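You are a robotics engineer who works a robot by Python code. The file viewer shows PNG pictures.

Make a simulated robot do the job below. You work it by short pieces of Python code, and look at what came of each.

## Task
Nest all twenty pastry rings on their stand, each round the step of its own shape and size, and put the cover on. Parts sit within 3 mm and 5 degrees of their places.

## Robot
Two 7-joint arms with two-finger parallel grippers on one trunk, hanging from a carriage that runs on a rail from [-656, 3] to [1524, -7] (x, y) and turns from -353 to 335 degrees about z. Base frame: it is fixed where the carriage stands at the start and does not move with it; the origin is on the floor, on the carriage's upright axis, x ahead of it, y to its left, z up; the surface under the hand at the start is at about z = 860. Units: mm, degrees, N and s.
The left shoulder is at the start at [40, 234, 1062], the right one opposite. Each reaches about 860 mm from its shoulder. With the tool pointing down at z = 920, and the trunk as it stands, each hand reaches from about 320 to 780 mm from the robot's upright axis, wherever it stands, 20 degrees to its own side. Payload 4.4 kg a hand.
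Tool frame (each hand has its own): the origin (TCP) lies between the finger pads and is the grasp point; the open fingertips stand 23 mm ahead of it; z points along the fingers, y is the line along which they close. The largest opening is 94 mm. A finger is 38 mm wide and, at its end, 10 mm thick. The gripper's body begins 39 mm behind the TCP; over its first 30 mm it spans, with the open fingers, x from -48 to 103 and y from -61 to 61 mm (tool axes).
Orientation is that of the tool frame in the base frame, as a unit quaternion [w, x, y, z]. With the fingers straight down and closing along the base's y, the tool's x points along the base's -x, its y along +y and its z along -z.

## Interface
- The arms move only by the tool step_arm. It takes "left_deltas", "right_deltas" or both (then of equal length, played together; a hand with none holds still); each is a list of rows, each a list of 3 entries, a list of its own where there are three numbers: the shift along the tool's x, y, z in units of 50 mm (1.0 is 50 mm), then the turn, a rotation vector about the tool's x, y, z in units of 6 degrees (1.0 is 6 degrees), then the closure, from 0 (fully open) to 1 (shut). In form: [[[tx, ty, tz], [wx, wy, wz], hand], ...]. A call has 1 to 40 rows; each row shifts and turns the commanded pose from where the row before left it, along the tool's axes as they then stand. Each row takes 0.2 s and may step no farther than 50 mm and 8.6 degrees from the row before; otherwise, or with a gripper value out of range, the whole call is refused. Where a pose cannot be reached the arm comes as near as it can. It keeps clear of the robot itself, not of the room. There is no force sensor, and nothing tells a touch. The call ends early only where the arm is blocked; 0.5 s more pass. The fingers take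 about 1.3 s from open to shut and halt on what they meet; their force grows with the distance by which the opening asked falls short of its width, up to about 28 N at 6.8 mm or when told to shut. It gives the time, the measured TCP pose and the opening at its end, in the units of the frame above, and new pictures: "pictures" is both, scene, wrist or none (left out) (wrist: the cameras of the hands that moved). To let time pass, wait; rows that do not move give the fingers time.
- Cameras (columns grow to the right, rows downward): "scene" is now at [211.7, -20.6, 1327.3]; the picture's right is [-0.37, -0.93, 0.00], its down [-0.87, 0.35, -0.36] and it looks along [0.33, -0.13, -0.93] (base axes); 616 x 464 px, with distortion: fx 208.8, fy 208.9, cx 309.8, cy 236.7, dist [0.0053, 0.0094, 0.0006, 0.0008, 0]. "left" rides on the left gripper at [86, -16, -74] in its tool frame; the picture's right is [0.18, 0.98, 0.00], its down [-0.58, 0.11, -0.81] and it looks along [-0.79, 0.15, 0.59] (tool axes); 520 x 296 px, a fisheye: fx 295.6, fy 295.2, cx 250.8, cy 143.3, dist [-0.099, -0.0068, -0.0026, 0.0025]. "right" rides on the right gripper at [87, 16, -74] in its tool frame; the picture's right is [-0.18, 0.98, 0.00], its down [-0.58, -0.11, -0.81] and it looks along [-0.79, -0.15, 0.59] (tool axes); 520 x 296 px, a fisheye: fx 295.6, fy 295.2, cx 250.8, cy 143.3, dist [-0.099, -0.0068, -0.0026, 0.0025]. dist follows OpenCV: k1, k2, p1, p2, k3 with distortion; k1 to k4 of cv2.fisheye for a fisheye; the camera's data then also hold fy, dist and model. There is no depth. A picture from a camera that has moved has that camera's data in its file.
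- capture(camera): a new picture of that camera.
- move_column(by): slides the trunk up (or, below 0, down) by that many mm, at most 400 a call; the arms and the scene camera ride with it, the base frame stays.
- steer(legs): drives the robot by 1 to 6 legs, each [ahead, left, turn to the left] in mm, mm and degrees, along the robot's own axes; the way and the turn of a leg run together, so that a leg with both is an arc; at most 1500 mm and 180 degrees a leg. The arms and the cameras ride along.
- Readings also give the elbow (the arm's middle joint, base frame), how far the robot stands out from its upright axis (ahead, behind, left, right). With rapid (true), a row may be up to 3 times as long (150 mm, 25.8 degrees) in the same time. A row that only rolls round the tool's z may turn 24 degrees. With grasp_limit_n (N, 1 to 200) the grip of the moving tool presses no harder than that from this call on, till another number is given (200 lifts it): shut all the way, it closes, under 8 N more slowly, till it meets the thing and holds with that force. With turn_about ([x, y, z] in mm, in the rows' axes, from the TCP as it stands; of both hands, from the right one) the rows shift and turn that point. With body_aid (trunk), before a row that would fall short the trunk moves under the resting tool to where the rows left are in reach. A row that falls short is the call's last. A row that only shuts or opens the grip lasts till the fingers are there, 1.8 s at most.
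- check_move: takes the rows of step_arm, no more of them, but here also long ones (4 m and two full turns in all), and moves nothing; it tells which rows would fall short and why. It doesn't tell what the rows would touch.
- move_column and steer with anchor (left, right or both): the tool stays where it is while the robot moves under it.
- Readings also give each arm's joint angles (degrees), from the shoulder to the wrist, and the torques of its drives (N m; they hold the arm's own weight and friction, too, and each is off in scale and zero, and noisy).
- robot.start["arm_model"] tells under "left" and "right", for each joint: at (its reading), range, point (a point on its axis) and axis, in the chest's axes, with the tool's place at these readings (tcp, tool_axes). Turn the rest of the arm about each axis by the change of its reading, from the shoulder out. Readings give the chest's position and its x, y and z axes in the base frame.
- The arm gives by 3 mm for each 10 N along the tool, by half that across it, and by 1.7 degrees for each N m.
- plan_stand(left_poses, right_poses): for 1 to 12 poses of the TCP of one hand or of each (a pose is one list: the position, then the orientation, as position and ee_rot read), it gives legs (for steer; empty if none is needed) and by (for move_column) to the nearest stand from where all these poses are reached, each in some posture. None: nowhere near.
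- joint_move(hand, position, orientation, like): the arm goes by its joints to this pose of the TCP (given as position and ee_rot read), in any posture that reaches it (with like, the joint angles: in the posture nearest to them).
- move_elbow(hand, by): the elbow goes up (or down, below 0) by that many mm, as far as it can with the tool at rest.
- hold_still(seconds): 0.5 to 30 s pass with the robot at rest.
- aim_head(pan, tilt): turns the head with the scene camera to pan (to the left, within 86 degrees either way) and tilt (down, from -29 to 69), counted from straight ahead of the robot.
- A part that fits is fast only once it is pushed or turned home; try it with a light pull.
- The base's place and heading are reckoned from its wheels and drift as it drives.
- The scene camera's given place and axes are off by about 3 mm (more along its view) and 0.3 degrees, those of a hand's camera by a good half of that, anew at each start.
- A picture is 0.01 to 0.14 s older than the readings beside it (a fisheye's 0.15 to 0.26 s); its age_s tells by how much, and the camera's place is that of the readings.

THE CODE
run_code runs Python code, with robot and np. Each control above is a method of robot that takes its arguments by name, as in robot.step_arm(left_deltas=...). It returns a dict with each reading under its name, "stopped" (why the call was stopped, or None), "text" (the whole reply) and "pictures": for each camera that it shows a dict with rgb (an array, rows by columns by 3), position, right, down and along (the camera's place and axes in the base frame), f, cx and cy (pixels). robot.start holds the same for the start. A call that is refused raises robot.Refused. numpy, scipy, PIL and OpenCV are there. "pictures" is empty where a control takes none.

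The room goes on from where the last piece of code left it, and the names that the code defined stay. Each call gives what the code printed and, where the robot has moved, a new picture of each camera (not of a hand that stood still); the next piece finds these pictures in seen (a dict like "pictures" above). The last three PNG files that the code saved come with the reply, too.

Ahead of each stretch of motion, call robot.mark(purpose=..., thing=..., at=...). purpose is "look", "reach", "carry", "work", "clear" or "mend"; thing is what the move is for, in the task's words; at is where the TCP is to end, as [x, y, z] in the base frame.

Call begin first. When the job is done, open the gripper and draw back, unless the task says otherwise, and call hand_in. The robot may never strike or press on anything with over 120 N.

Request:
begin()

```text
The code runs in /workdir/runs/start0.
time: 0.0
left_position: [491.0, 143.2, 1174.8]
left_ee_rot: [0.0, -0.001, 1.0, 0.0]
left_gripper_width: 94.2
left_joint angles: [110.5, 30.7, -73.9, 91.2, 110.0, -115.2, 67.5]
left_joint torques: [17.95, -1.67, 10.14, -2.23, -0.03, -0.09, -0.04]
left_elbow: [356.0, 403.7, 1188.2]
right_position: [567.9, -232.6, 1185.2]
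right_ee_rot: [0.0, 0.0, 1.0, 0.0]
right_gripper_width: 93.9
right_joint angles: [114.2, 33.4, -82.6, 73.4, 104.7, -115.2, 44.6]
right_joint torques: [17.17, -4.95, 8.99, -4.38, -0.11, 0.53, -0.41]
right_elbow: [340.8, -415.1, 1199.8]
trunk travel left (down, up): [-199.0, 571.0]
robot x, y, heading: [2.9, 1.1, -0.1]
stands out: [623.0, 94.0, 477.0, 490.0]
chest position: [-1.1, 0.6, 1061.8]
chest axes: [[1.0, 0.0, 0.0], [0.0, 1.0, 0.0], [0.0, 0.0, 1.0]]
head pan, tilt: [-21.7, 69.0]
at 0 s; pictures: scene, right, left
```

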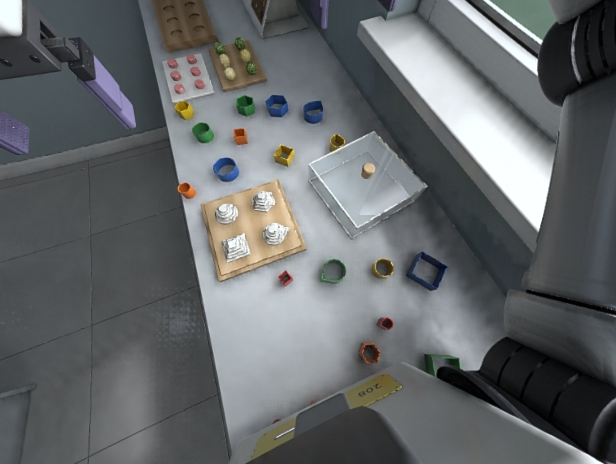

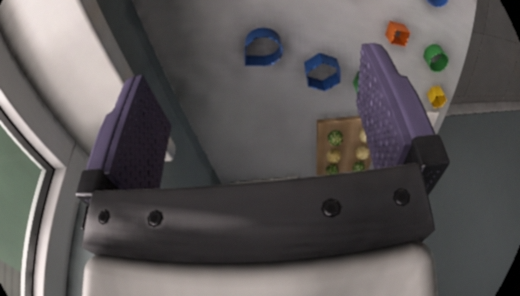

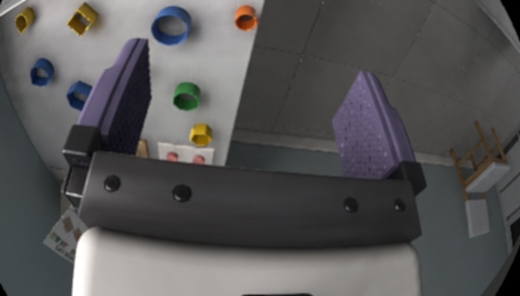

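```python
import numpy as np, cv2, json
from PIL import Image
print(robot.start.keys())
for k,v in robot.start.items():
    if k not in('pictures','text'): print(k,v)
for c,p in robot.start['pictures'].items():
    print(c,{k:v for k,v in p.items() if k!='rgb'})
im=Image.fromarray(robot.start['pictures']['scene']['rgb'])
im.resize((1848,1392),Image.LANCZOS).save('s0.png')
print([m for m in dir(robot) if not m.startswith('_')])
```

```text
dict_keys(['stopped', 'text', 'time', 'left_position', 'left_ee_rot', 'left_gripper_width', 'left_joint angles', 'left_joint torques', 'left_elbow', 'right_position', 'right_ee_rot', 'right_gripper_width', 'right_joint angles', 'right_joint torques', 'right_elbow', 'trunk travel left (down, up)', 'robot x, y, heading', 'stands out', 'chest position', 'chest axes', 'head pan, tilt', 'pictures', 'arm_model'])
stopped None
time 0.0
left_position [491.0, 143.2, 1174.8]
left_ee_rot [0.0, -0.001, 1.0, 0.0]
left_gripper_width 94.2
left_joint angles [110.5, 30.7, -73.9, 91.2, 110.0, -115.2, 67.5]
left_joint torques [17.95, -1.67, 10.14, -2.23, -0.03, -0.09, -0.04]
left_elbow [356.0, 403.7, 1188.2]
right_position [567.9, -232.6, 1185.2]
right_ee_rot [0.0, 0.0, 1.0, 0.0]
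right_gripper_width 93.9
right_joint angles [114.2, 33.4, -82.6, 73.4, 104.7, -115.2, 44.6]
right_joint torques [17.17, -4.95, 8.99, -4.38, -0.11, 0.53, -0.41]
right_elbow [340.8, -415.1, 1199.8]
trunk travel left (down, up) [-199.0, 571.0]
robot x, y, heading [2.9, 1.1, -0.1]
stands out [623.0, 94.0, 477.0, 490.0]
chest position [-1.1, 0.6, 1061.8]
chest axes [[1.0, 0.0, 0.0], [0.0, 1.0, 0.0], [0.0, 0.0, 1.0]]
head pan, tilt [-21.7, 69.0]
arm_model {'left': {'at': [110.46, 30.69, -73.88, 91.16, 109.97, -115.17, 67.53], 'range': [[-66.0, 170.0], [-23.0, 147.0], [-147.0, 147.0], [2.0, 144.0], [-164.0, 164.0], [-115.0, 115.0], [-172.0, 172.0]], 'point': [[40.0, 161.4, 0.0], [40.0, 234.3, 0.0], [130.5, 291.7, 33.8], [353.1, 399.6, 126.1], [414.5, 328.0, 180.1], [491.1, 142.8, 274.2], [491.1, 142.8, 219.2]], 'axis': [[0.0, -1.0, 0.0], [-0.3495, 0.0, 0.9369], [-0.8057, -0.5104, -0.3006], [0.4685, -0.2387, -0.8506], [-0.3459, 0.8364, -0.4253], [-0.9241, -0.3823, -0.0001], [-0.0001, -0.0001, 1.0]], 'slides': [False, False, False, False, False, False, False], 'tcp': [491.1, 142.9, 112.2], 'tool_axes': [[-1.0, 0.0, -0.0001], [0.0, 1.0, 0.0001], [0.0001, 0.0001, -1.0]]}, 'right': {'at': [114.2, 33.38, -82.58, 73.37, 104.69, -115.17, 44.6], 'range': [[-66.0, 170.0], [-23.0, 147.0], [-147.0, 147.0], [2.0, 144.0], [-164.0, 164.0], [-115.0, 115.0], [-172.0, 172.0]], 'point': [[40.0, -161.4, 0.0], [40.0, -234.4, 0.0], [125.6, -296.2, 38.5], [339.1, -414.5, 138.9], [425.1, -372.2, 190.4], [567.6, -231.4, 284.5], [567.7, -231.5, 229.5]], 'axis': [[0.0, -1.0, 0.0], [0.41, 0.0, -0.9121], [0.7616, -0.5502, 0.3423], [-0.4713, -0.1078, 0.8754], [0.6442, 0.6359, 0.4251], [0.7023, -0.7119, 0.0007], [0.0004, -0.0006, -1.0]], 'slides': [False, False, False, False, False, False, False], 'tcp': [567.7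, -231.5, 122.5], 'tool_axes': [[-1.0, -0.0001, -0.0004], [-0.0001, 1.0, -0.0006], [0.0004, -0.0006, -1.0]]}}
scene {'position': array([ 211.7,  -20.6, 1327.3]), 'right': array([-0.3704, -0.9289,  0.    ]), 'down': array([-0.8672,  0.3458, -0.3583]), 'along': array([ 0.3328, -0.1327, -0.9336]), 'f': 208.8, 'cx': 309.8, 'cy': 236.7, 'fy': 208.9, 'dist': array([0.0053, 0.0094, 0.0006, 0.0008, 0.    ]), 'model': 'radial', 'age_s': 0.023}
right {'position': array([ 481.2, -216.1, 1260.3]), 'right': array([ 0.1832,  0.9831, -0.0012]), 'down': array([ 0.5797, -0.1069,  0.8078]), 'along': array([ 0.794 , -0.1487, -0.5895]), 'f': 295.6, 'cx': 250.8, 'cy': 143.3, 'fy': 295.2, 'dist': array([-0.099 , -0.0068, -0.0026,  0.0025]), 'model': 'fisheye', 'age_s': 0.198}
left {'position': array([ 404.9,  125.2, 1247.6]), 'right': array([-1.841e-01,  9.829e-01, -8.000e-04]), 'down': array([0.5809, 0.1095, 0.8066]), 'along': array([ 0.7929,  0.1481, -0.5911]), 'f': 295.6, 'cx': 250.8, 'cy': 143.3, 'fy': 295.2, 'dist': array([-0.099 , -0.0068, -0.0026,  0.0025]), 'model': 'fisheye', 'age_s': 0.209}
['Refused', 'start']
at 0 s; pictures: s0.png
```

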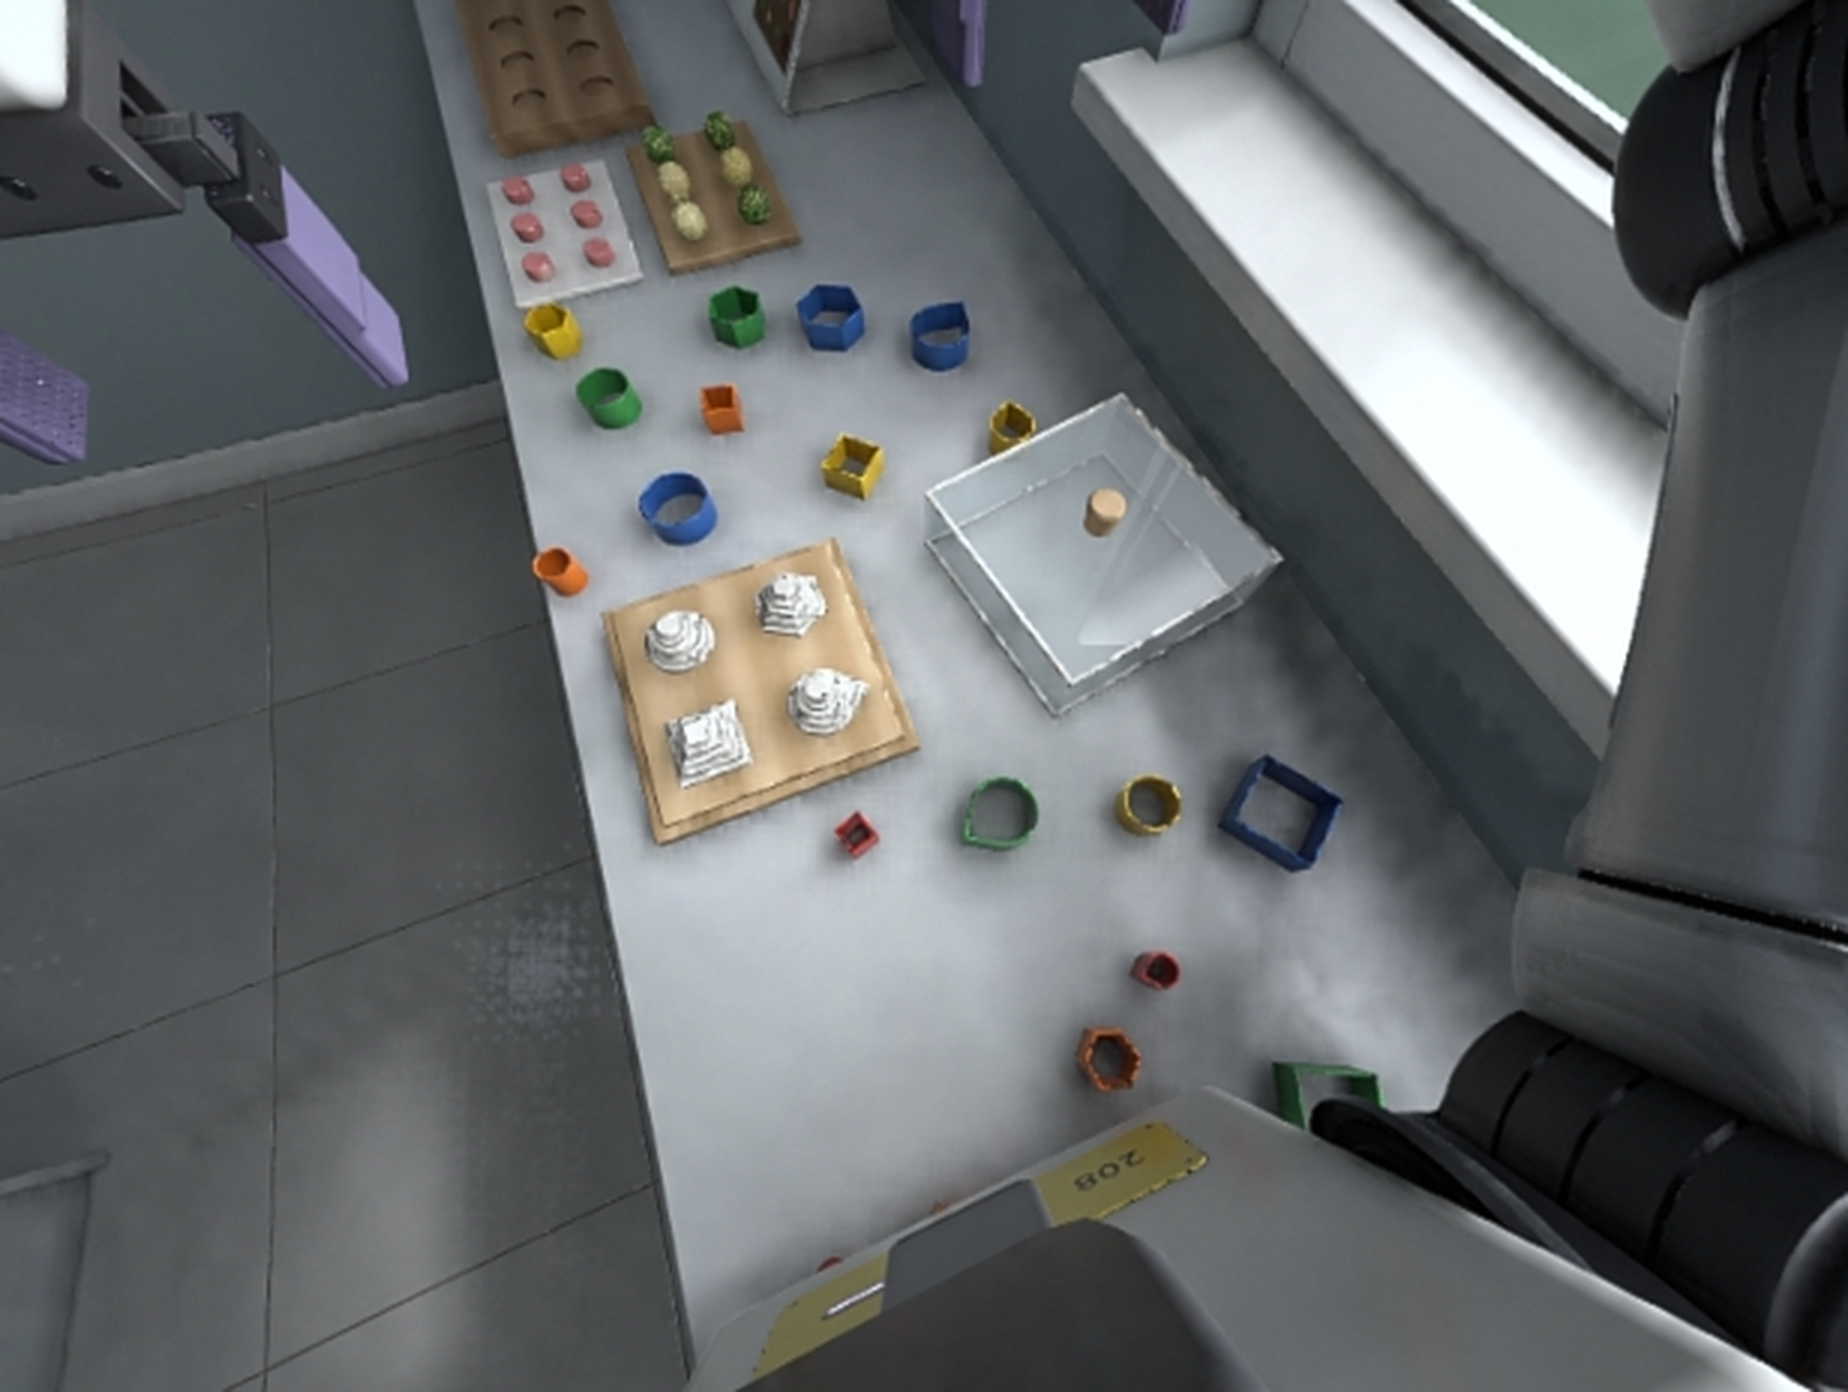

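```python
from scipy.spatial.transform import Rotation as Rot
def camR(p): return np.array([p['right'],p['down'],p['along']],float)
def proj(p,P):
    P=np.asarray(P,float); sh=P.shape[:-1]
    Q=(P.reshape(-1,3)-np.asarray(p['position']))@camR(p).T
    d=p['dist']
    if p['model']=='fisheye':
        r=np.hypot(Q[:,0],Q[:,1]); th=np.arctan2(r,Q[:,2])
        td=th*(1+d[0]*th**2+d[1]*th**4+d[2]*th**6+d[3]*th**8)
        s=td/np.maximum(r,1e-9); x=Q[:,0]*s;y=Q[:,1]*s
        bad=th>1.35
    else:
        z=np.maximum(Q[:,2],1e-6); a=Q[:,0]/z;b=Q[:,1]/z;r2=a*a+b*b
        k=1+d[0]*r2+d[1]*r2**2+d[4]*r2**3
        x=a*k+2*d[2]*a*b+d[3]*(r2+2*a*a); y=b*k+d[2]*(r2+2*b*b)+2*d[3]*a*b
        bad=(Q[:,2]<=1e-3)|(r2>9)
    uv=np.stack([p['f']*x+p['cx'],p['fy']*y+p['cy']],-1); uv[bad]=-1e4
    return uv.reshape(sh+(2,))
def ray(p,uv):
    uv=np.asarray(uv,float).reshape(-1,1,2)
    K=np.array([[p['f'],0,p['cx']],[0,p['fy'],p['cy']],[0,0,1]])
    if p['model']=='fisheye':
        x=(uv[:,0,0]-p['cx'])/p['f']; y=(uv[:,0,1]-p['cy'])/p['fy']; td=np.hypot(x,y); th=td.copy(); d=p['dist']
        for i in range(20):
            f=th*(1+d[0]*th**2+d[1]*th**4+d[2]*th**6+d[3]*th**8)-td
            g=1+3*d[0]*th**2+5*d[1]*th**4+7*d[2]*th**6+9*d[3]*th**8
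            th=th-f/g
        s=np.sin(th)/np.maximum(td,1e-9); D=np.stack([x*s,y*s,np.cos(th)],-1)
    else:
        n=cv2.undistortPointsIter(uv,K,np.array(p['dist'],float),None,None,(3,50,1e-9)).reshape(-1,2)
        D=np.c_[n,np.ones(len(n))]; D/=np.linalg.norm(D,axis=1,keepdims=True)
    return D@camR(p)
def unproj(p,uv,z):
    D=ray(p,uv); o=np.asarray(p['position'],float)
    t=(z-o[2])/D[:,2]
    return (o+D*t[:,None]).squeeze()
def ortho(p,xr,yr,z,s=2.0,grid=50,img=None):
    # image: up=+x, left=+y
    xs=np.arange(xr[1],xr[0],-1/s); ys=np.arange(yr[1],yr[0],-1/s)
    X,Y=np.meshgrid(xs,ys,indexing='ij')
    uv=proj(p,np.stack([X,Y,np.full_like(X,z)],-1)).astype(np.float32)
    im=cv2.remap(p['rgb'] if img is None else img,uv[...,0],uv[...,1],cv2.INTER_CUBIC)
    im=np.ascontiguousarray(im)
    if grid:
        for x in np.arange(np.ceil(xr[0]/grid)*grid,xr[1],grid):
            r=int(round((xr[1]-x)*s)); cv2.line(im,(0,r),(12,r),(255,255,0),1); cv2.putText(im,'%d'%x,(14,r+4),0,0.4,(255,255,0),1)
            for y in np.arange(np.ceil(yr[0]/grid)*grid,yr[1],grid):
                c=int(round((yr[1]-y)*s)); cv2.drawMarker(im,(c,r),(255,0,255),cv2.MARKER_CROSS,5,1)
        for y in np.arange(np.ceil(yr[0]/grid)*grid,yr[1],grid):
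            c=int(round((yr[1]-y)*s)); cv2.putText(im,'%d'%y,(c-12,12),0,0.4,(255,255,0),1)
    return im
def save(im,n): Image.fromarray(im).save(n)
S0=robot.start['pictures']['scene']
save(ortho(S0,(-150,900),(-550,250),860,1.5),'o.png')
```

```text
at 0 s; pictures: o.png
```

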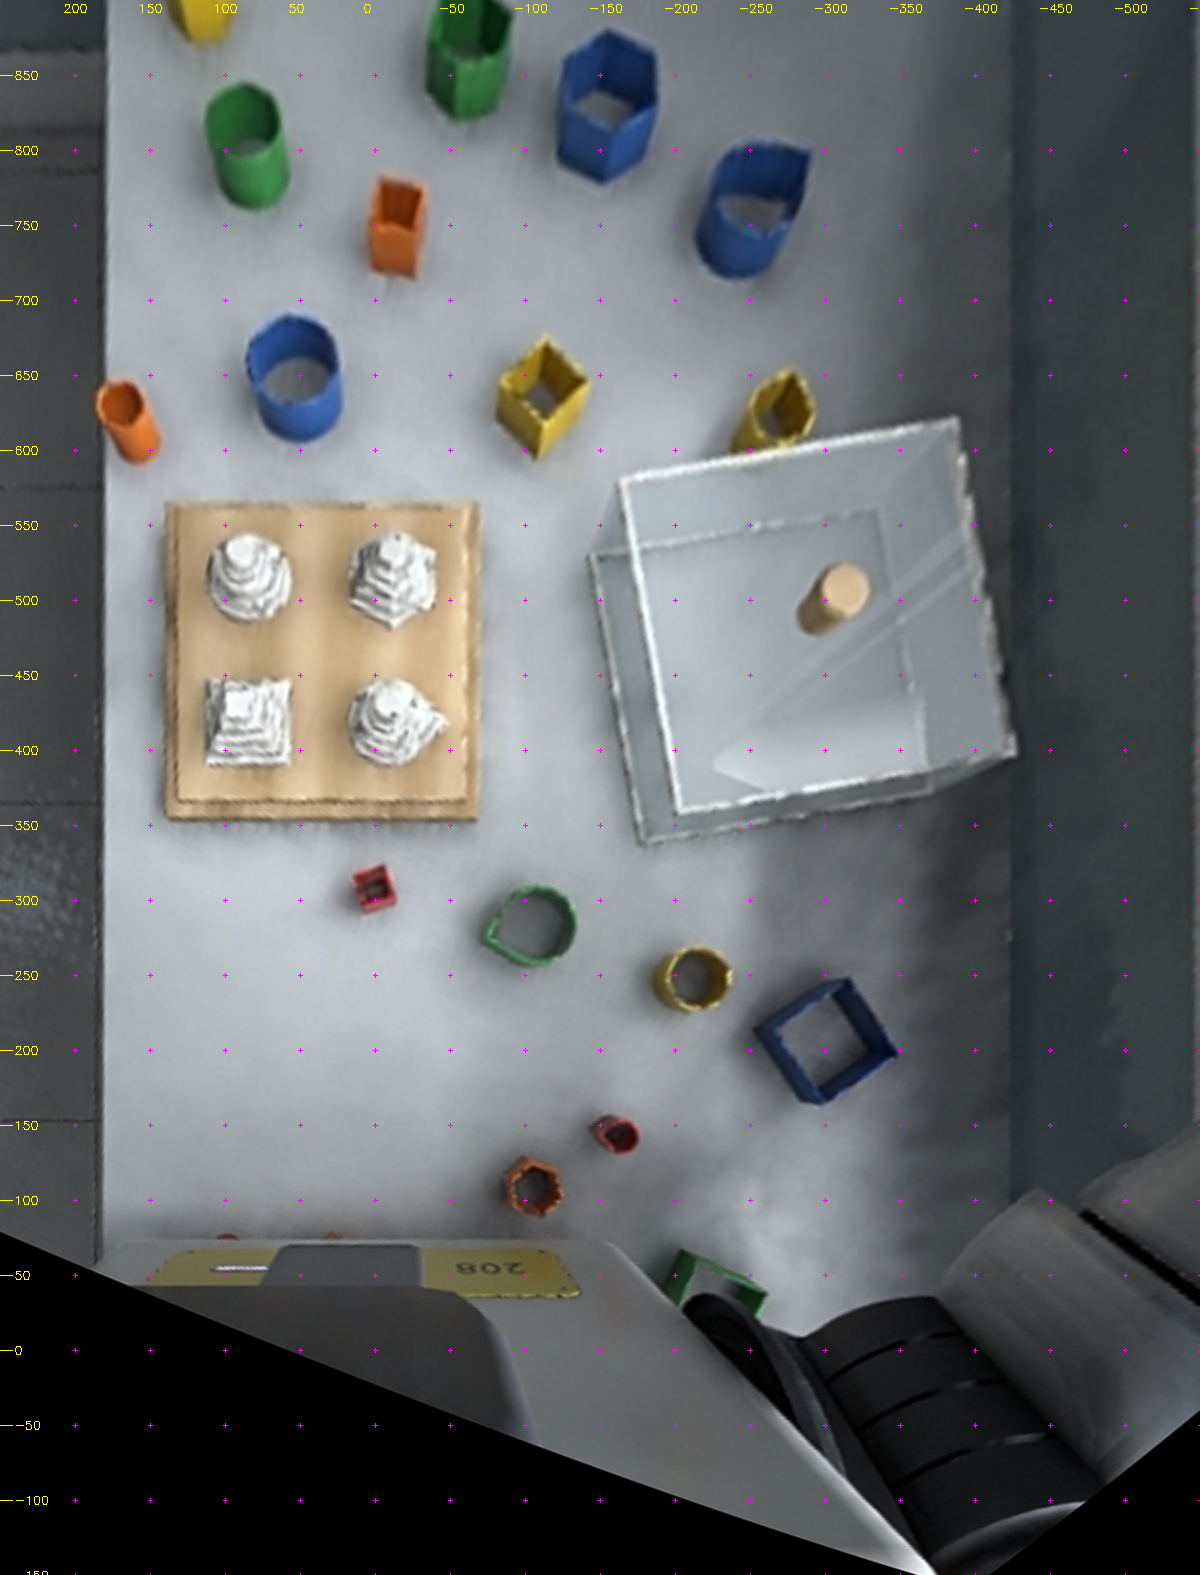

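```python
def crop(p,u0,v0,u1,v1,s,n=None,interp=cv2.INTER_CUBIC):
    im=p['rgb'] if isinstance(p,dict) else p
    c=cv2.resize(np.ascontiguousarray(im[v0:v1,u0:u1]),None,fx=s,fy=s,interpolation=interp)
    if n: save(c,n)
    return c
crop(S0,190,170,320,295,10,'a.png')
L0=robot.start['pictures']['left'];R0=robot.start['pictures']['right']
crop(L0,0,0,520,296,3,'b.png');crop(R0,0,0,520,296,3,'c.png')
import os,time; print(os.cpu_count())
```

```text
2
at 0 s; pictures: a.png, b.png, c.png
```

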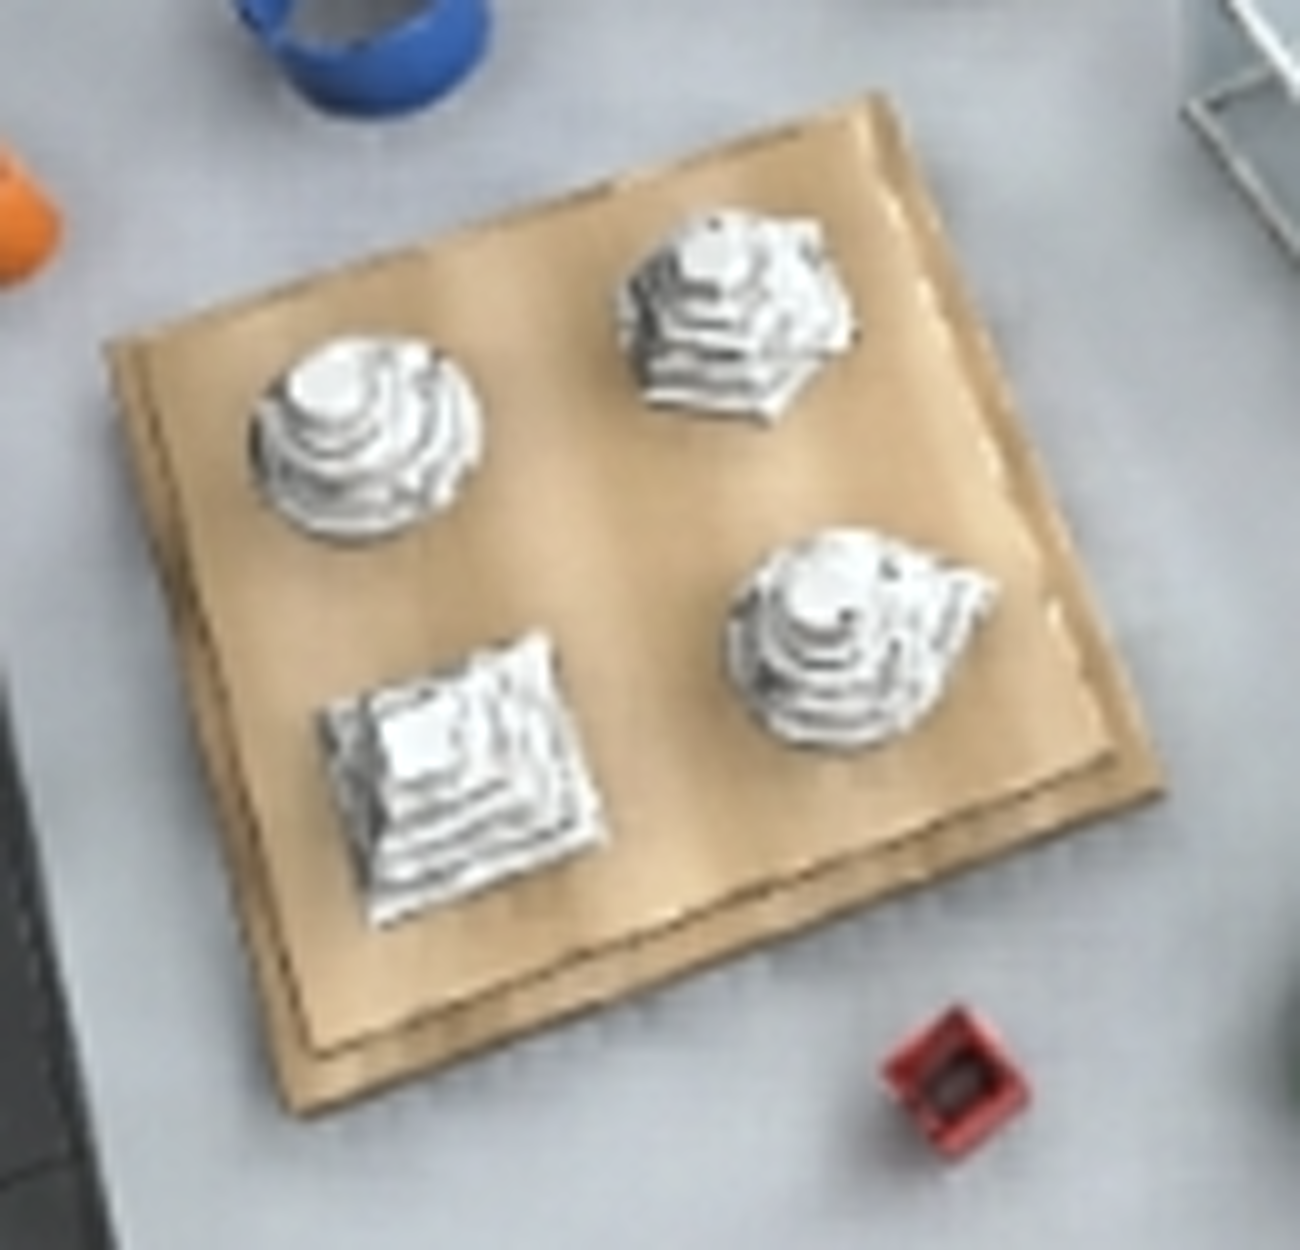

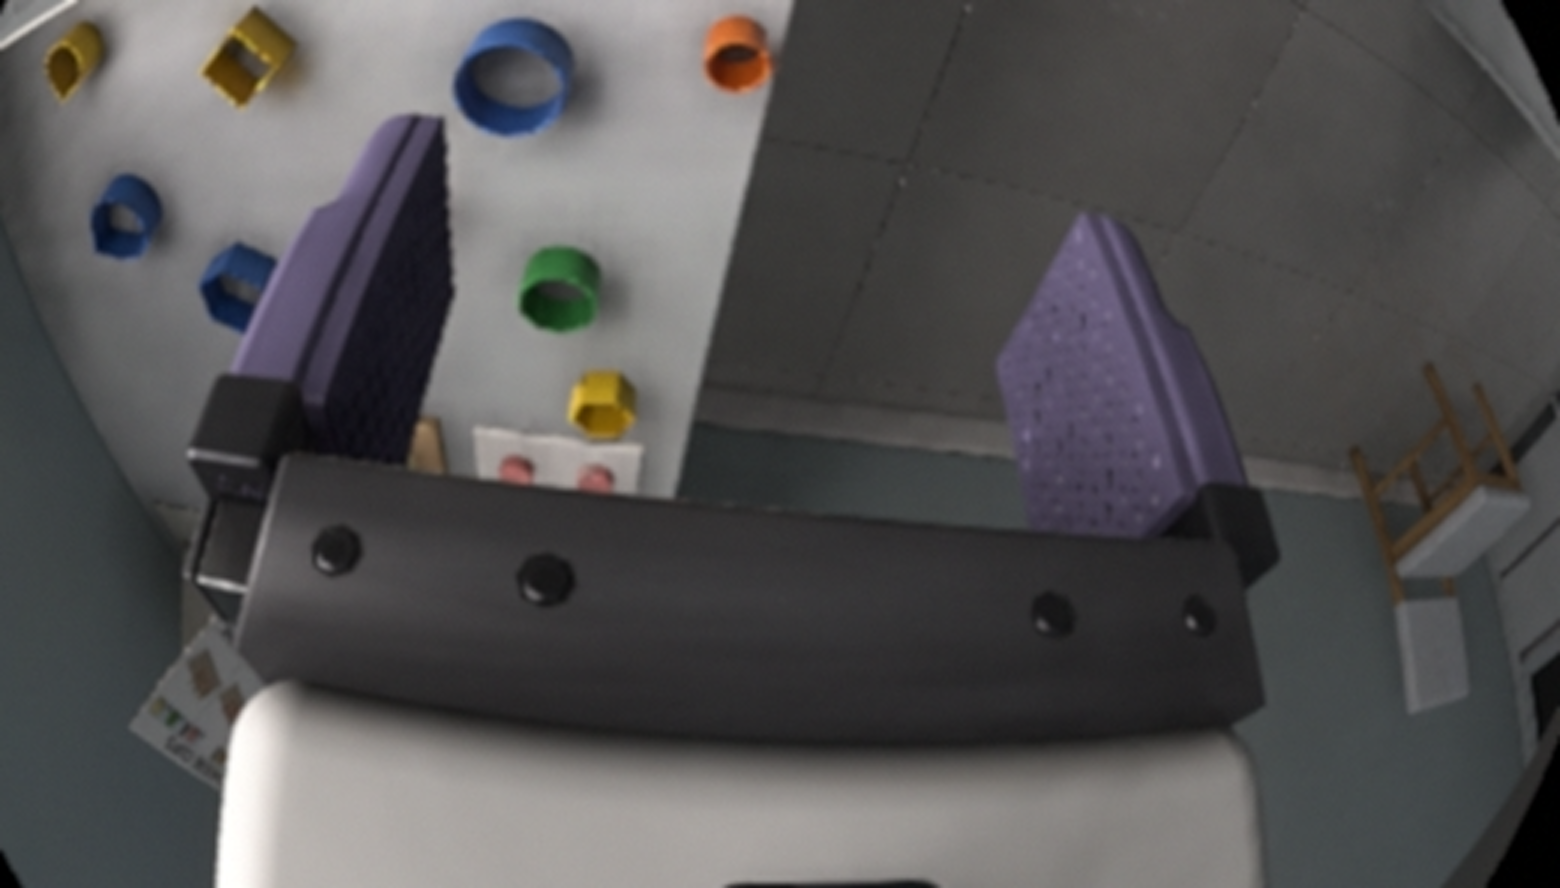

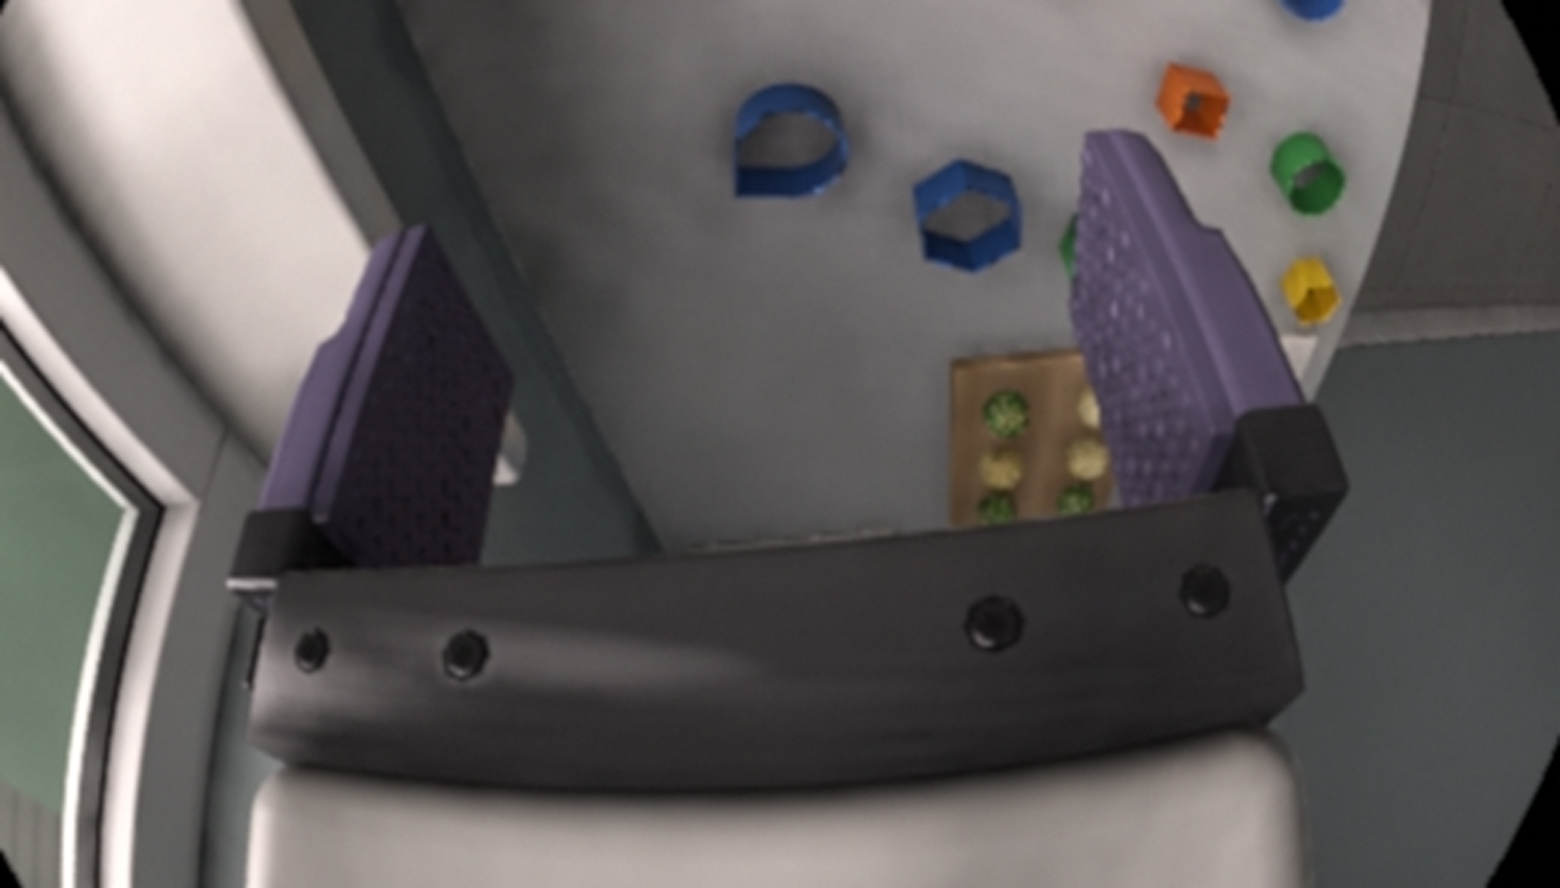

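```python
def tri(obs):
    A=np.zeros((3,3));b=np.zeros(3);L=[]
    for p,uv in obs:
        d=ray(p,uv)[0];o=np.asarray(p['position'],float);M=np.eye(3)-np.outer(d,d);A+=M;b+=M@o;L.append((M,o))
    X=np.linalg.solve(A,b); return X.round(1),[round(float(np.linalg.norm(M@(X-o))),1) for M,o in L]
k=lambda u,v,s=3:((u+.5)/s-.5,(v+.5)/s-.5)
print('board corner',tri([(S0,k(800,238)),(R0,k(952,360))]))
print('drop tip',tri([(S0,k(966,302)),(R0,k(735,196))]))
print('sill far corner',tri([(S0,k(1074,100)),(R0,k(522,450))]),tri([(S0,k(1080,66)),(R0,k(512,483))]))
print('tray corner',tri([(S0,k(641,277)),(L0,k(476,428))]))
crop(S0,330,0,616,300,4,'a.png')
AM=robot.start['arm_model']
def fk(side,q,full=False):
    m=AM[side]; T=np.eye(4); pts=[];axs=[]
    for i in range(7):
        a=np.array(m['axis'][i]);a=a/np.linalg.norm(a);p=np.array(m['point'][i])
        pts.append(T[:3,:3]@p+T[:3,3]);axs.append(T[:3,:3]@a)
        R=cv2.Rodrigues(a*np.radians(q[i]-m['at'][i]))[0];Ti=np.eye(4);Ti[:3,:3]=R;Ti[:3,3]=p-R@p;T=T@Ti
    P=T[:3,:3]@np.array(m['tcp'])+T[:3,3];R=T[:3,:3]@np.array(m['tool_axes']).T
    return (P,R,np.array(pts),np.array(axs)) if full else (P,R)
for s in('left','right'):
    P,R,pts,ax=fk(s,AM[s]['at'],True);print(P,np.linalg.norm(pts[3]-pts[1]),np.linalg.norm(pts[5]-pts[3]),np.linalg.norm(P-pts[5]))
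```

```text
board corner (array([ 970.3, -163.1,  852.8]), [0.5, 0.5])
drop tip (array([ 779.1, -284.1,  875.5]), [2.0, 2.0])
sill far corner (array([ 856.9, -422.3,  977. ]), [0.1, 0.1]) (array([ 859.7, -425.3,  998.3]), [1.0, 1.0])
tray corner (array([938.2,  16.4, 874.7]), [0.8, 0.8])
[491.1 142.9 112.2] 375.8416022741495 326.9921252874448 162.0000308641946
[ 567.7 -231.5  122.5] 375.7526180880181 327.01256856579687 162.00006172838332
at 0 s; pictures: a.png
```

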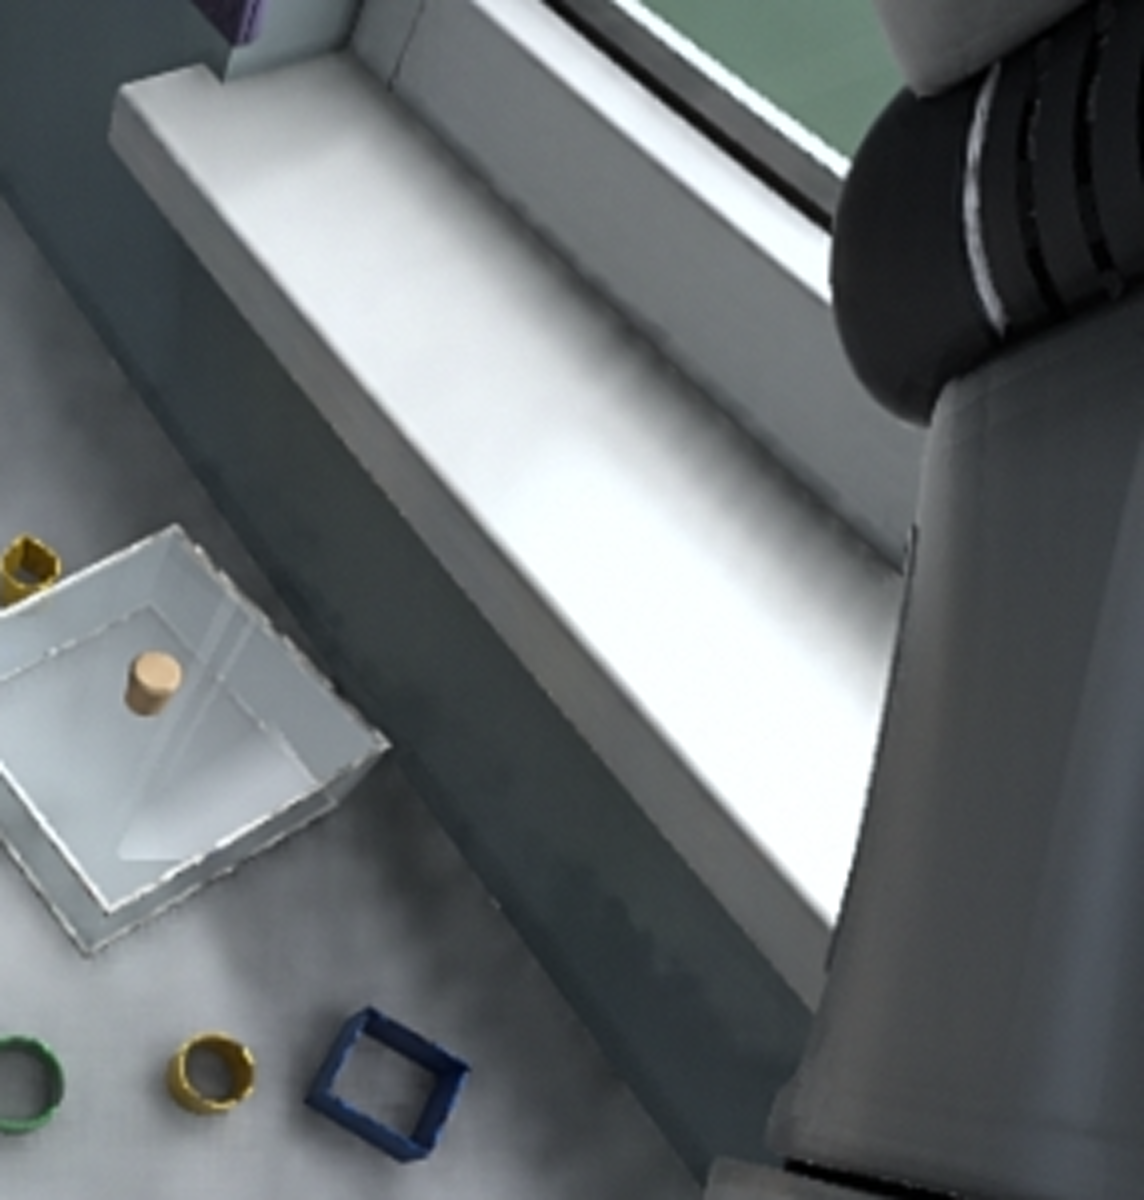

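```python
k4=lambda u,v:(330+(u+.5)/4-.5,(v+.5)/4-.5)
for n,uv in dict(front=k4(122,88),wall=k4(205,66),rev=k4(225,80),back=k4(350,50),back2=k4(900,572),front2=k4(835,925)).items():
    print(n,unproj(S0,uv,998).round())
for z in(840,850,860): print(z,unproj(S0,[k4(0,195),k4(700,1170)],z).round(), unproj(S0,[k(415,0),k(690,1370)],z).round())
import importlib
for m in('numba','skimage','matplotlib','sklearn'):
    print(m, importlib.util.find_spec(m) is not None)
r=robot.check_move(left_deltas=[[[0,0,4.0],[0,0,0],0]])
print(r)
```

```text
front [ 861. -426.  998.]
wall [ 861. -490.  998.]
rev [ 842. -495.  998.]
back [ 837. -589.  998.]
back2 [ 335. -589.  998.]
front2 [ 197. -426.  998.]
840 [[1064. -440.  840.]
 [ 101. -446.  840.]] [[1629.  183.  840.]
 [  54.  194.  840.]]
850 [[1047. -432.  850.]
 [ 103. -437.  850.]] [[1600.  179.  850.]
 [  58.  190.  850.]]
860 [[1029. -423.  860.]
 [ 105. -428.  860.]] [[1571.  175.  860.]
 [  61.  185.  860.]]
numba False
skimage False
matplotlib False
sklearn False
{'stopped': None, 'text': 'every row is in reach', 'every row is in reach': '', 'pictures': {}}
at 0 s; pictures: scene
```

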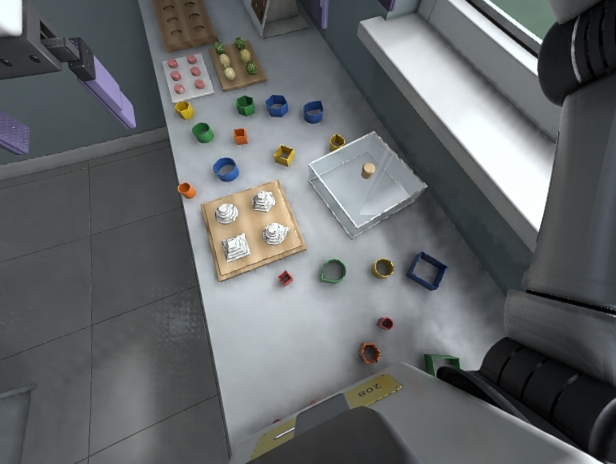

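```python
lib=r'''
import numpy as np, cv2, scipy.sparse as sp, scipy.sparse.linalg as spl
def outline(shape,a,tipk=1.4142,nr=24):
    # a: inradius. yaw 0: square/hex have a flat normal along +x; drop tip along +x
    if shape=='round': t=np.arange(nr)*2*np.pi/nr; r=a*(1+0.5*(1/np.cos(np.pi/nr)-1)); return r*np.c_[np.cos(t),np.sin(t)]
    if shape=='square': t=np.radians(45+90*np.arange(4)); return a*2**.5*np.c_[np.cos(t),np.sin(t)]
    if shape=='hex': t=np.radians(30+60*np.arange(6)); return a/np.cos(np.pi/6)*np.c_[np.cos(t),np.sin(t)]
    if shape=='drop':
        t0=np.arccos(1/tipk); t=np.linspace(t0,2*np.pi-t0,17); return np.vstack([[a*tipk,0],a*1.004*np.c_[np.cos(t),np.sin(t)]])
def Rz(d):
    c,s=np.cos(np.radians(d)),np.sin(np.radians(d)); return np.array([[c,-s,0],[s,c,0],[0,0,1.]])
def up(o,z): return np.c_[o,np.full(len(o),z)]
def flab(shape,i,n):
    if shape in('square','hex'): return i
    if shape=='drop': return 1 if i==0 else (2 if i==n-1 else 0)
    return 0
def ring_polys(shape,a,w,h,pos,R,base=1,tipk=1.4142):
    o=outline(shape,a,tipk);n=len(o);i_=outline(shape,a-w,tipk)
    T=lambda X:X@R.T+pos
    ob,ot,ib,it=T(up(o,0)),T(up(o,h)),T(up(i_,0)),T(up(i_,h));P=[]
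    for k in range(n):
        j=(k+1)%n;l=flab(shape,k,n)
        P.append((np.array([ob[k],ob[j],ot[j],ot[k]]),base+1+l))
        P.append((np.array([ib[j],ib[k],it[k],it[j]]),base+7+l))
        P.append((np.array([ot[k],ot[j],it[j],it[k]]),base))
    return P
def prism_polys(shape,a,h,pos,R,base=1,tipk=1.4142,o=None):
    if o is None:o=outline(shape,a,tipk)
    n=len(o);T=lambda X:X@R.T+pos
    ob,ot=T(up(o,0)),T(up(o,h));P=[(ot,base)]
    for k in range(n):
        j=(k+1)%n;P.append((np.array([ob[k],ob[j],ot[j],ot[k]]),base+1+flab(shape,k,n)))
    return P
def box_polys(lo,hi,pos,R,lab):
    o=np.array([[hi[0],hi[1]],[lo[0],hi[1]],[lo[0],lo[1]],[hi[0],lo[1]]],float);T=lambda X:X@R.T+pos
    ob,ot=T(up(o,lo[2])),T(up(o,hi[2]));P=[(ot,lab),(ob[::-1],lab)]
    for k in range(4):
        j=(k+1)%4;P.append((np.array([ob[k],ob[j],ot[j],ot[k]]),lab))
    return P
class View:
    def __init__(s,cam,pts,proj,margin=7,ss=3,cell=14,sig=None,maskimg=None,wy=0.6):
        s.cam=cam;s.o=np.asarray(cam['position'],float);pts=np.asarray(pts);s.ss=ss
        z=pts.mean(0)-s.o;z/=np.linalg.norm(z);x=np.cross(z,[0,0,1.]);x/=np.linalg.norm(x);y=np.cross(z,x)
        s.R=Rz(7.3)@np.array([x,y,z]);c=pts.mean(0);d=np.linalg.norm(c-s.o)
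        uv=proj(cam,np.array([c,c+s.R[0],c+s.R[1]]));s.f=d*np.sqrt(np.linalg.norm(uv[1]-uv[0])*np.linalg.norm(uv[2]-uv[0]))
        Q=(pts-s.o)@s.R.T;q=s.f*Q[:,:2]/Q[:,2:];s.lo=np.floor(q.min(0)-margin);s.W,s.H=(np.ceil(q.max(0)+margin)-s.lo).astype(int)
        X,Y=np.meshgrid(np.arange(s.W)+.5+s.lo[0],np.arange(s.H)+.5+s.lo[1])
        uv=proj(cam,np.stack([X,Y,np.full_like(X,s.f)],-1)@s.R+s.o).astype(np.float32);s.uv=uv
        h,w=cam['rgb'].shape[:2]
        s.rgb=cv2.remap(cam['rgb'].astype(np.float32),uv[...,0],uv[...,1],cv2.INTER_CUBIC,borderMode=cv2.BORDER_REPLICATE)
        s.valid=(uv[...,0]>1)&(uv[...,0]<w-2)&(uv[...,1]>1)&(uv[...,1]<h-2)
        if maskimg is not None: s.valid&=cv2.remap(maskimg.astype(np.uint8),uv[...,0],uv[...,1],cv2.INTER_NEAREST)==0
        s.M=np.array([[.3*wy,.55*wy,.15*wy],[.5,-.42,-.08],[-.17,-.33,.5]],np.float32)
        s.I=s.rgb@s.M.T
        s.sig=sig or (0.8 if cam['model']=='fisheye' else 0.55)
        s.xs=((np.arange(s.W*ss)+.5)/ss+s.lo[0]).astype(np.float32);s.ys=((np.arange(s.H*ss)+.5)/ss+s.lo[1]).astype(np.float32)
        s.ncx=s.W//cell+1;s.nc=s.ncx*(s.H//cell+1);s.cell=cell;s.margin=margin
        s.pix=(np.arange(s.H*ss)//ss)[:,None]*s.W+(np.arange(s.W*ss)//ss)[None,:]
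        k=np.exp(-.5*(np.arange(-2,3)/s.sig)**2);k/=k.sum();s.k=k.astype(np.float32)
        def B(n):
            m=sp.diags([np.full(n-abs(i),k[i+2]) for i in range(-2,3)],range(-2,3)).tocsr();return sp.diags(1/np.asarray(m.sum(1)).ravel())@m
        s.B=sp.kron(B(s.H),B(s.W)).tocsr()
        # bilinear colour grid
        gx=(np.arange(s.W)+.5)/cell;gy=(np.arange(s.H)+.5)/cell;s.gw=int(gx.max())+2;s.gn=s.gw*(int(gy.max())+2)
        GX,GY=np.meshgrid(gx,gy);ix,iy=GX.astype(int).ravel(),GY.astype(int).ravel();fx,fy=GX.ravel()-ix,GY.ravel()-iy
        s.gi=np.stack([iy*s.gw+ix,iy*s.gw+ix+1,(iy+1)*s.gw+ix,(iy+1)*s.gw+ix+1],1);s.gv=np.stack([(1-fx)*(1-fy),fx*(1-fy),(1-fx)*fy,fx*fy],1)
    def p2(s,P):
        Q=(np.asarray(P)-s.o)@s.R.T;return s.f*Q[...,:2]/Q[...,2:]-s.lo
    def raster(s,polys):
        ss=s.ss;L=np.zeros((s.H*ss,s.W*ss),np.int32);Z=np.zeros(L.shape,np.float32)
        for P,l in polys:
            Q=(P-s.o)@s.R.T;a=Q[1]-Q[0];b=Q[2]-Q[1]
            n=(a[1]*b[2]-a[2]*b[1],a[2]*b[0]-a[0]*b[2],a[0]*b[1]-a[1]*b[0]);d=n[0]*Q[0,0]+n[1]*Q[0,1]+n[2]*Q[0,2]
            if d>=0 or Q[:,2].min()<1: continue
            q=s.f*Q[:,:2]/Q[:,2:];m0=q.min(0);m1=q.max(0)
            x0=max(int((m0[0]-s.lo[0])*ss),0);x1=min(int((m1[0]-s.lo[0])*ss)+1,s.W*ss);y0=max(int((m0[1]-s.lo[1])*ss),0);y1=min(int((m1[1]-s.lo[1])*ss)+1,s.H*ss)
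            if x1<=x0 or y1<=y0: continue
            x=s.xs[x0:x1];y=s.ys[y0:y1,None];ql=q.tolist();z=float(n[0]/s.f/d)*x+(float(n[1]/s.f/d)*y+float(n[2]/d));m=z>Z[y0:y1,x0:x1]
            for i in range(len(ql)):
                (ax,ay),(bx,by)=ql[i-1],ql[i]
                m&=(by-ay)*(x-ax)>=(bx-ax)*(y-ay)
            np.copyto(Z[y0:y1,x0:x1],z,where=m);np.copyto(L[y0:y1,x0:x1],l,where=m)
        return L
    def setup(s,L):
        # labels>=900: occluder (ignored); 800..899: context (modelled, but no region of interest)
        ss=s.ss;Ls=L[ss//2::ss,ss//2::ss]
        near=cv2.dilate(((Ls>0)&(Ls<800)).astype(np.uint8),cv2.getStructuringElement(cv2.MORPH_ELLIPSE,(11,11)))>0
        occ=cv2.dilate((Ls>=900).astype(np.uint8),np.ones((7,7),np.uint8))>0
        s.use=(near&~occ&s.valid).ravel()
    def cover(s,L):
        return sp.csr_matrix((np.full(L.size,1/s.ss**2,np.float32),(s.pix.ravel(),L.ravel())),shape=(s.W*s.H,1000)).tocoo()
    def colours(s,L,w=None):
        C=s.cover(L);labs,li=np.unique(C.col,return_inverse=True);nl=len(labs)
        rows=np.repeat(C.row,4);cols=(li[:,None]*s.gn+s.gi[C.row]).ravel();vals=(C.data[:,None]*s.gv[C.row]).ravel()
        uc,ci=np.unique(cols,return_inverse=True)
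        A=sp.hstack([sp.csr_matrix((C.data,(C.row,li)),shape=(s.W*s.H,nl)),sp.csr_matrix((vals,(rows,ci)),shape=(s.W*s.H,len(uc)))]).tocsr()
        A=(s.B[s.use]@A);I=s.I.reshape(-1,3)[s.use]
        if w is None:w=np.ones(len(I))
        Aw=sp.diags(w)@A;mu=I.mean(0)
        lu=spl.splu((A.T@Aw+sp.diags(np.r_[np.full(nl,.02),np.full(len(uc),.25)])).tocsc());c=lu.solve(Aw.T@(I-mu))
        tab=np.zeros((nl+1,s.gn,3));t2=np.zeros(((nl+1)*s.gn,3));t2[uc]=c[nl:];tab=t2.reshape(nl+1,s.gn,3);tab[:nl]+=c[:nl,None,:];tab+=mu
        s.tab=tab;s.lmap=np.full(1000,nl);s.lmap[labs]=np.arange(nl);s.A=A;s.Aw=Aw;s.lu=lu
        return I-mu-A@c
    def synth(s,L,full=False):
        C=s.cover(L);col=(s.tab[s.lmap[C.col][:,None],s.gi[C.row]]*s.gv[C.row][...,None]).sum(1)*C.data[:,None]
        im=np.stack([np.bincount(C.row,col[:,k],s.W*s.H) for k in range(3)],1);im=s.B@im
        return im if full else im[s.use]
    def show(s,polys,k=5,syn=True):
        L=s.raster(polys);a=cv2.resize(np.clip(s.rgb,0,255).astype(np.uint8),None,fx=k,fy=k,interpolation=cv2.INTER_CUBIC)
        Lb=cv2.resize(L.astype(np.float32),(a.shape[1],a.shape[0]),interpolation=cv2.INTER_NEAREST_EXACT);e=np.zeros(Lb.shape,bool);e[1:]|=Lb[1:]!=Lb[:-1];e[:,1:]|=Lb[:,1:]!=Lb[:,:-1]
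        b=a.copy();b[e]=(255,0,255);out=[a,b]
        if syn and hasattr(s,'tab'):
            y=s.synth(L,True)@np.linalg.inv(s.M).T;y[~s.use]=0
            out.append(cv2.resize(np.clip(y.reshape(s.H,s.W,3),0,255).astype(np.uint8),None,fx=k,fy=k,interpolation=cv2.INTER_CUBIC))
        return np.hstack(out)
def fit(views,build,x0,steps,iters=10,prior=None,verbose=False,c=7.):
    # build(x,i)->polys for view i
    x=np.array(x0,float);steps=np.array(steps,float);free=np.nonzero(steps)[0];xp=x.copy()
    for it in range(iters):
        H=np.zeros((len(free),)*2);g=np.zeros(len(free));E=0;N=0
        for i,v in enumerate(views):
            L=v.raster(build(x,i));v.setup(L)
            if v.use.sum()<30: continue
            r=v.colours(L);w=1/(1+(r**2).sum(1)/(2*c)**2);r=v.colours(L,w);w=1/(1+(r**2).sum(1)/(2*c)**2);J=[]
            for k in free:
                d=np.zeros(len(x));d[k]=steps[k]
                j=(v.synth(v.raster(build(x+d,i)))-v.synth(v.raster(build(x-d,i))))/2
                j=j-v.A@v.lu.solve(v.Aw.T@j);J.append(j)
            J=np.array(J);Jw=(J*w[None,:,None]).reshape(len(free),-1);H+=Jw@J.reshape(len(free),-1).T;g+=Jw@r.ravel();E+=(w*(r**2).sum(1)).sum();N+=len(r)
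        s2=E/max(N,1)/3*6
        H/=s2;g/=s2
        if prior is not None:
            pr=(steps[free]/np.array(prior,float)[free])**2;H=H+np.diag(pr);g=g-pr*(x-xp)[free]/steps[free]
        d=np.linalg.solve(H+1e-3*np.eye(len(free)),g);m=np.abs(d).max()
        if m>0.5: d*=1.4;m*=1.4
        if m>4:d*=4/m
        x[free]+=d*steps[free]
        if verbose:print(it,x.round(2),round((E/N)**.5,2))
        if m<0.1:break
    sd=np.zeros(len(x));sd[free]=np.sqrt(np.diag(np.linalg.inv(H+1e-6*np.eye(len(free)))))*steps[free]
    for i,v in enumerate(views):
        L=v.raster(build(x,i));v.setup(L)
        if v.use.sum()>=30:v.colours(L)
    return x,sd,(E/max(N,1))**.5
def allpts(polys): return np.vstack([p for p,l in polys if l<800])
def sheet(ims,W=1800):
    rows=[];cur=[];w=0
    for im in ims:
        if w+im.shape[1]>W and cur: rows.append(cur);cur=[];w=0
        cur.append(im);w+=im.shape[1]+4
    rows.append(cur);Wt=max(sum(i.shape[1]+4 for i in r) for r in rows);out=[]
    for r in rows:
        h=max(i.shape[0] for i in r)+4;o=np.zeros((h,Wt,3),np.uint8);x=0
        for i in r:o[:i.shape[0],x:x+i.shape[1]]=i;x+=i.shape[1]+4
        out.append(o)
    return np.vstack(out)
'''
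open('lib.py','w').write(lib);exec(lib)
np.set_printoptions(suppress=True,precision=2,linewidth=160)
# blue round: scene + left
def mk(shape): return lambda x,i: ring_polys(shape,x[4],x[6],x[5],np.array(x[:3]),Rz(x[3]))
ims=[]
for shape,cams,x0 in(('round',[S0,L0],[644,50,850,0,30,30,2]),('drop',[S0,R0],[752,-245,850,-52,30,30,2]),('hex',[S0,R0],[823,-153,850,30,30,30,2]),('square',[S0,L0],[630,-109,850,45,21,30,2])):
    b=mk(shape);vs=[View(c,allpts(b(np.array(x0,float),0)),proj,margin=10,ss=4) for c in cams]
    t=time.time();x,sd,e=fit(vs,b,x0,[.5,.5,.5,0 if shape=='round' else 1.5,.4,.6,0],iters=25);print(shape,x,sd,e,time.time()-t)
    ims+=[v.show(b(x,0),4) for v in vs]
save(sheet(ims,1500),'a.png')
```

```text
round [636.05  48.53 859.82   0.    28.2   28.07   2.  ] [0.2  0.08 0.27 0.   0.06 0.19 0.  ] 4.635883329350453 3.9348690509796143
drop [ 758.37 -248.04  846.66  -56.55   29.92   27.81    2.  ] [0.18 0.08 0.23 0.28 0.05 0.2  0.  ] 3.083981092513721 3.966850757598877
hex [ 829.25 -151.91  845.7    32.45   29.95   28.16    2.  ] [0.2  0.07 0.21 0.22 0.06 0.16 0.  ] 3.150886731674974 0.6911771297454834
square [ 622.26 -108.6   859.75   44.01   19.12   29.23    2.  ] [0.21 0.14 0.31 0.25 0.07 0.22 0.  ] 5.16588095244369 1.0402050018310547
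at 0 s; pictures: a.png
```

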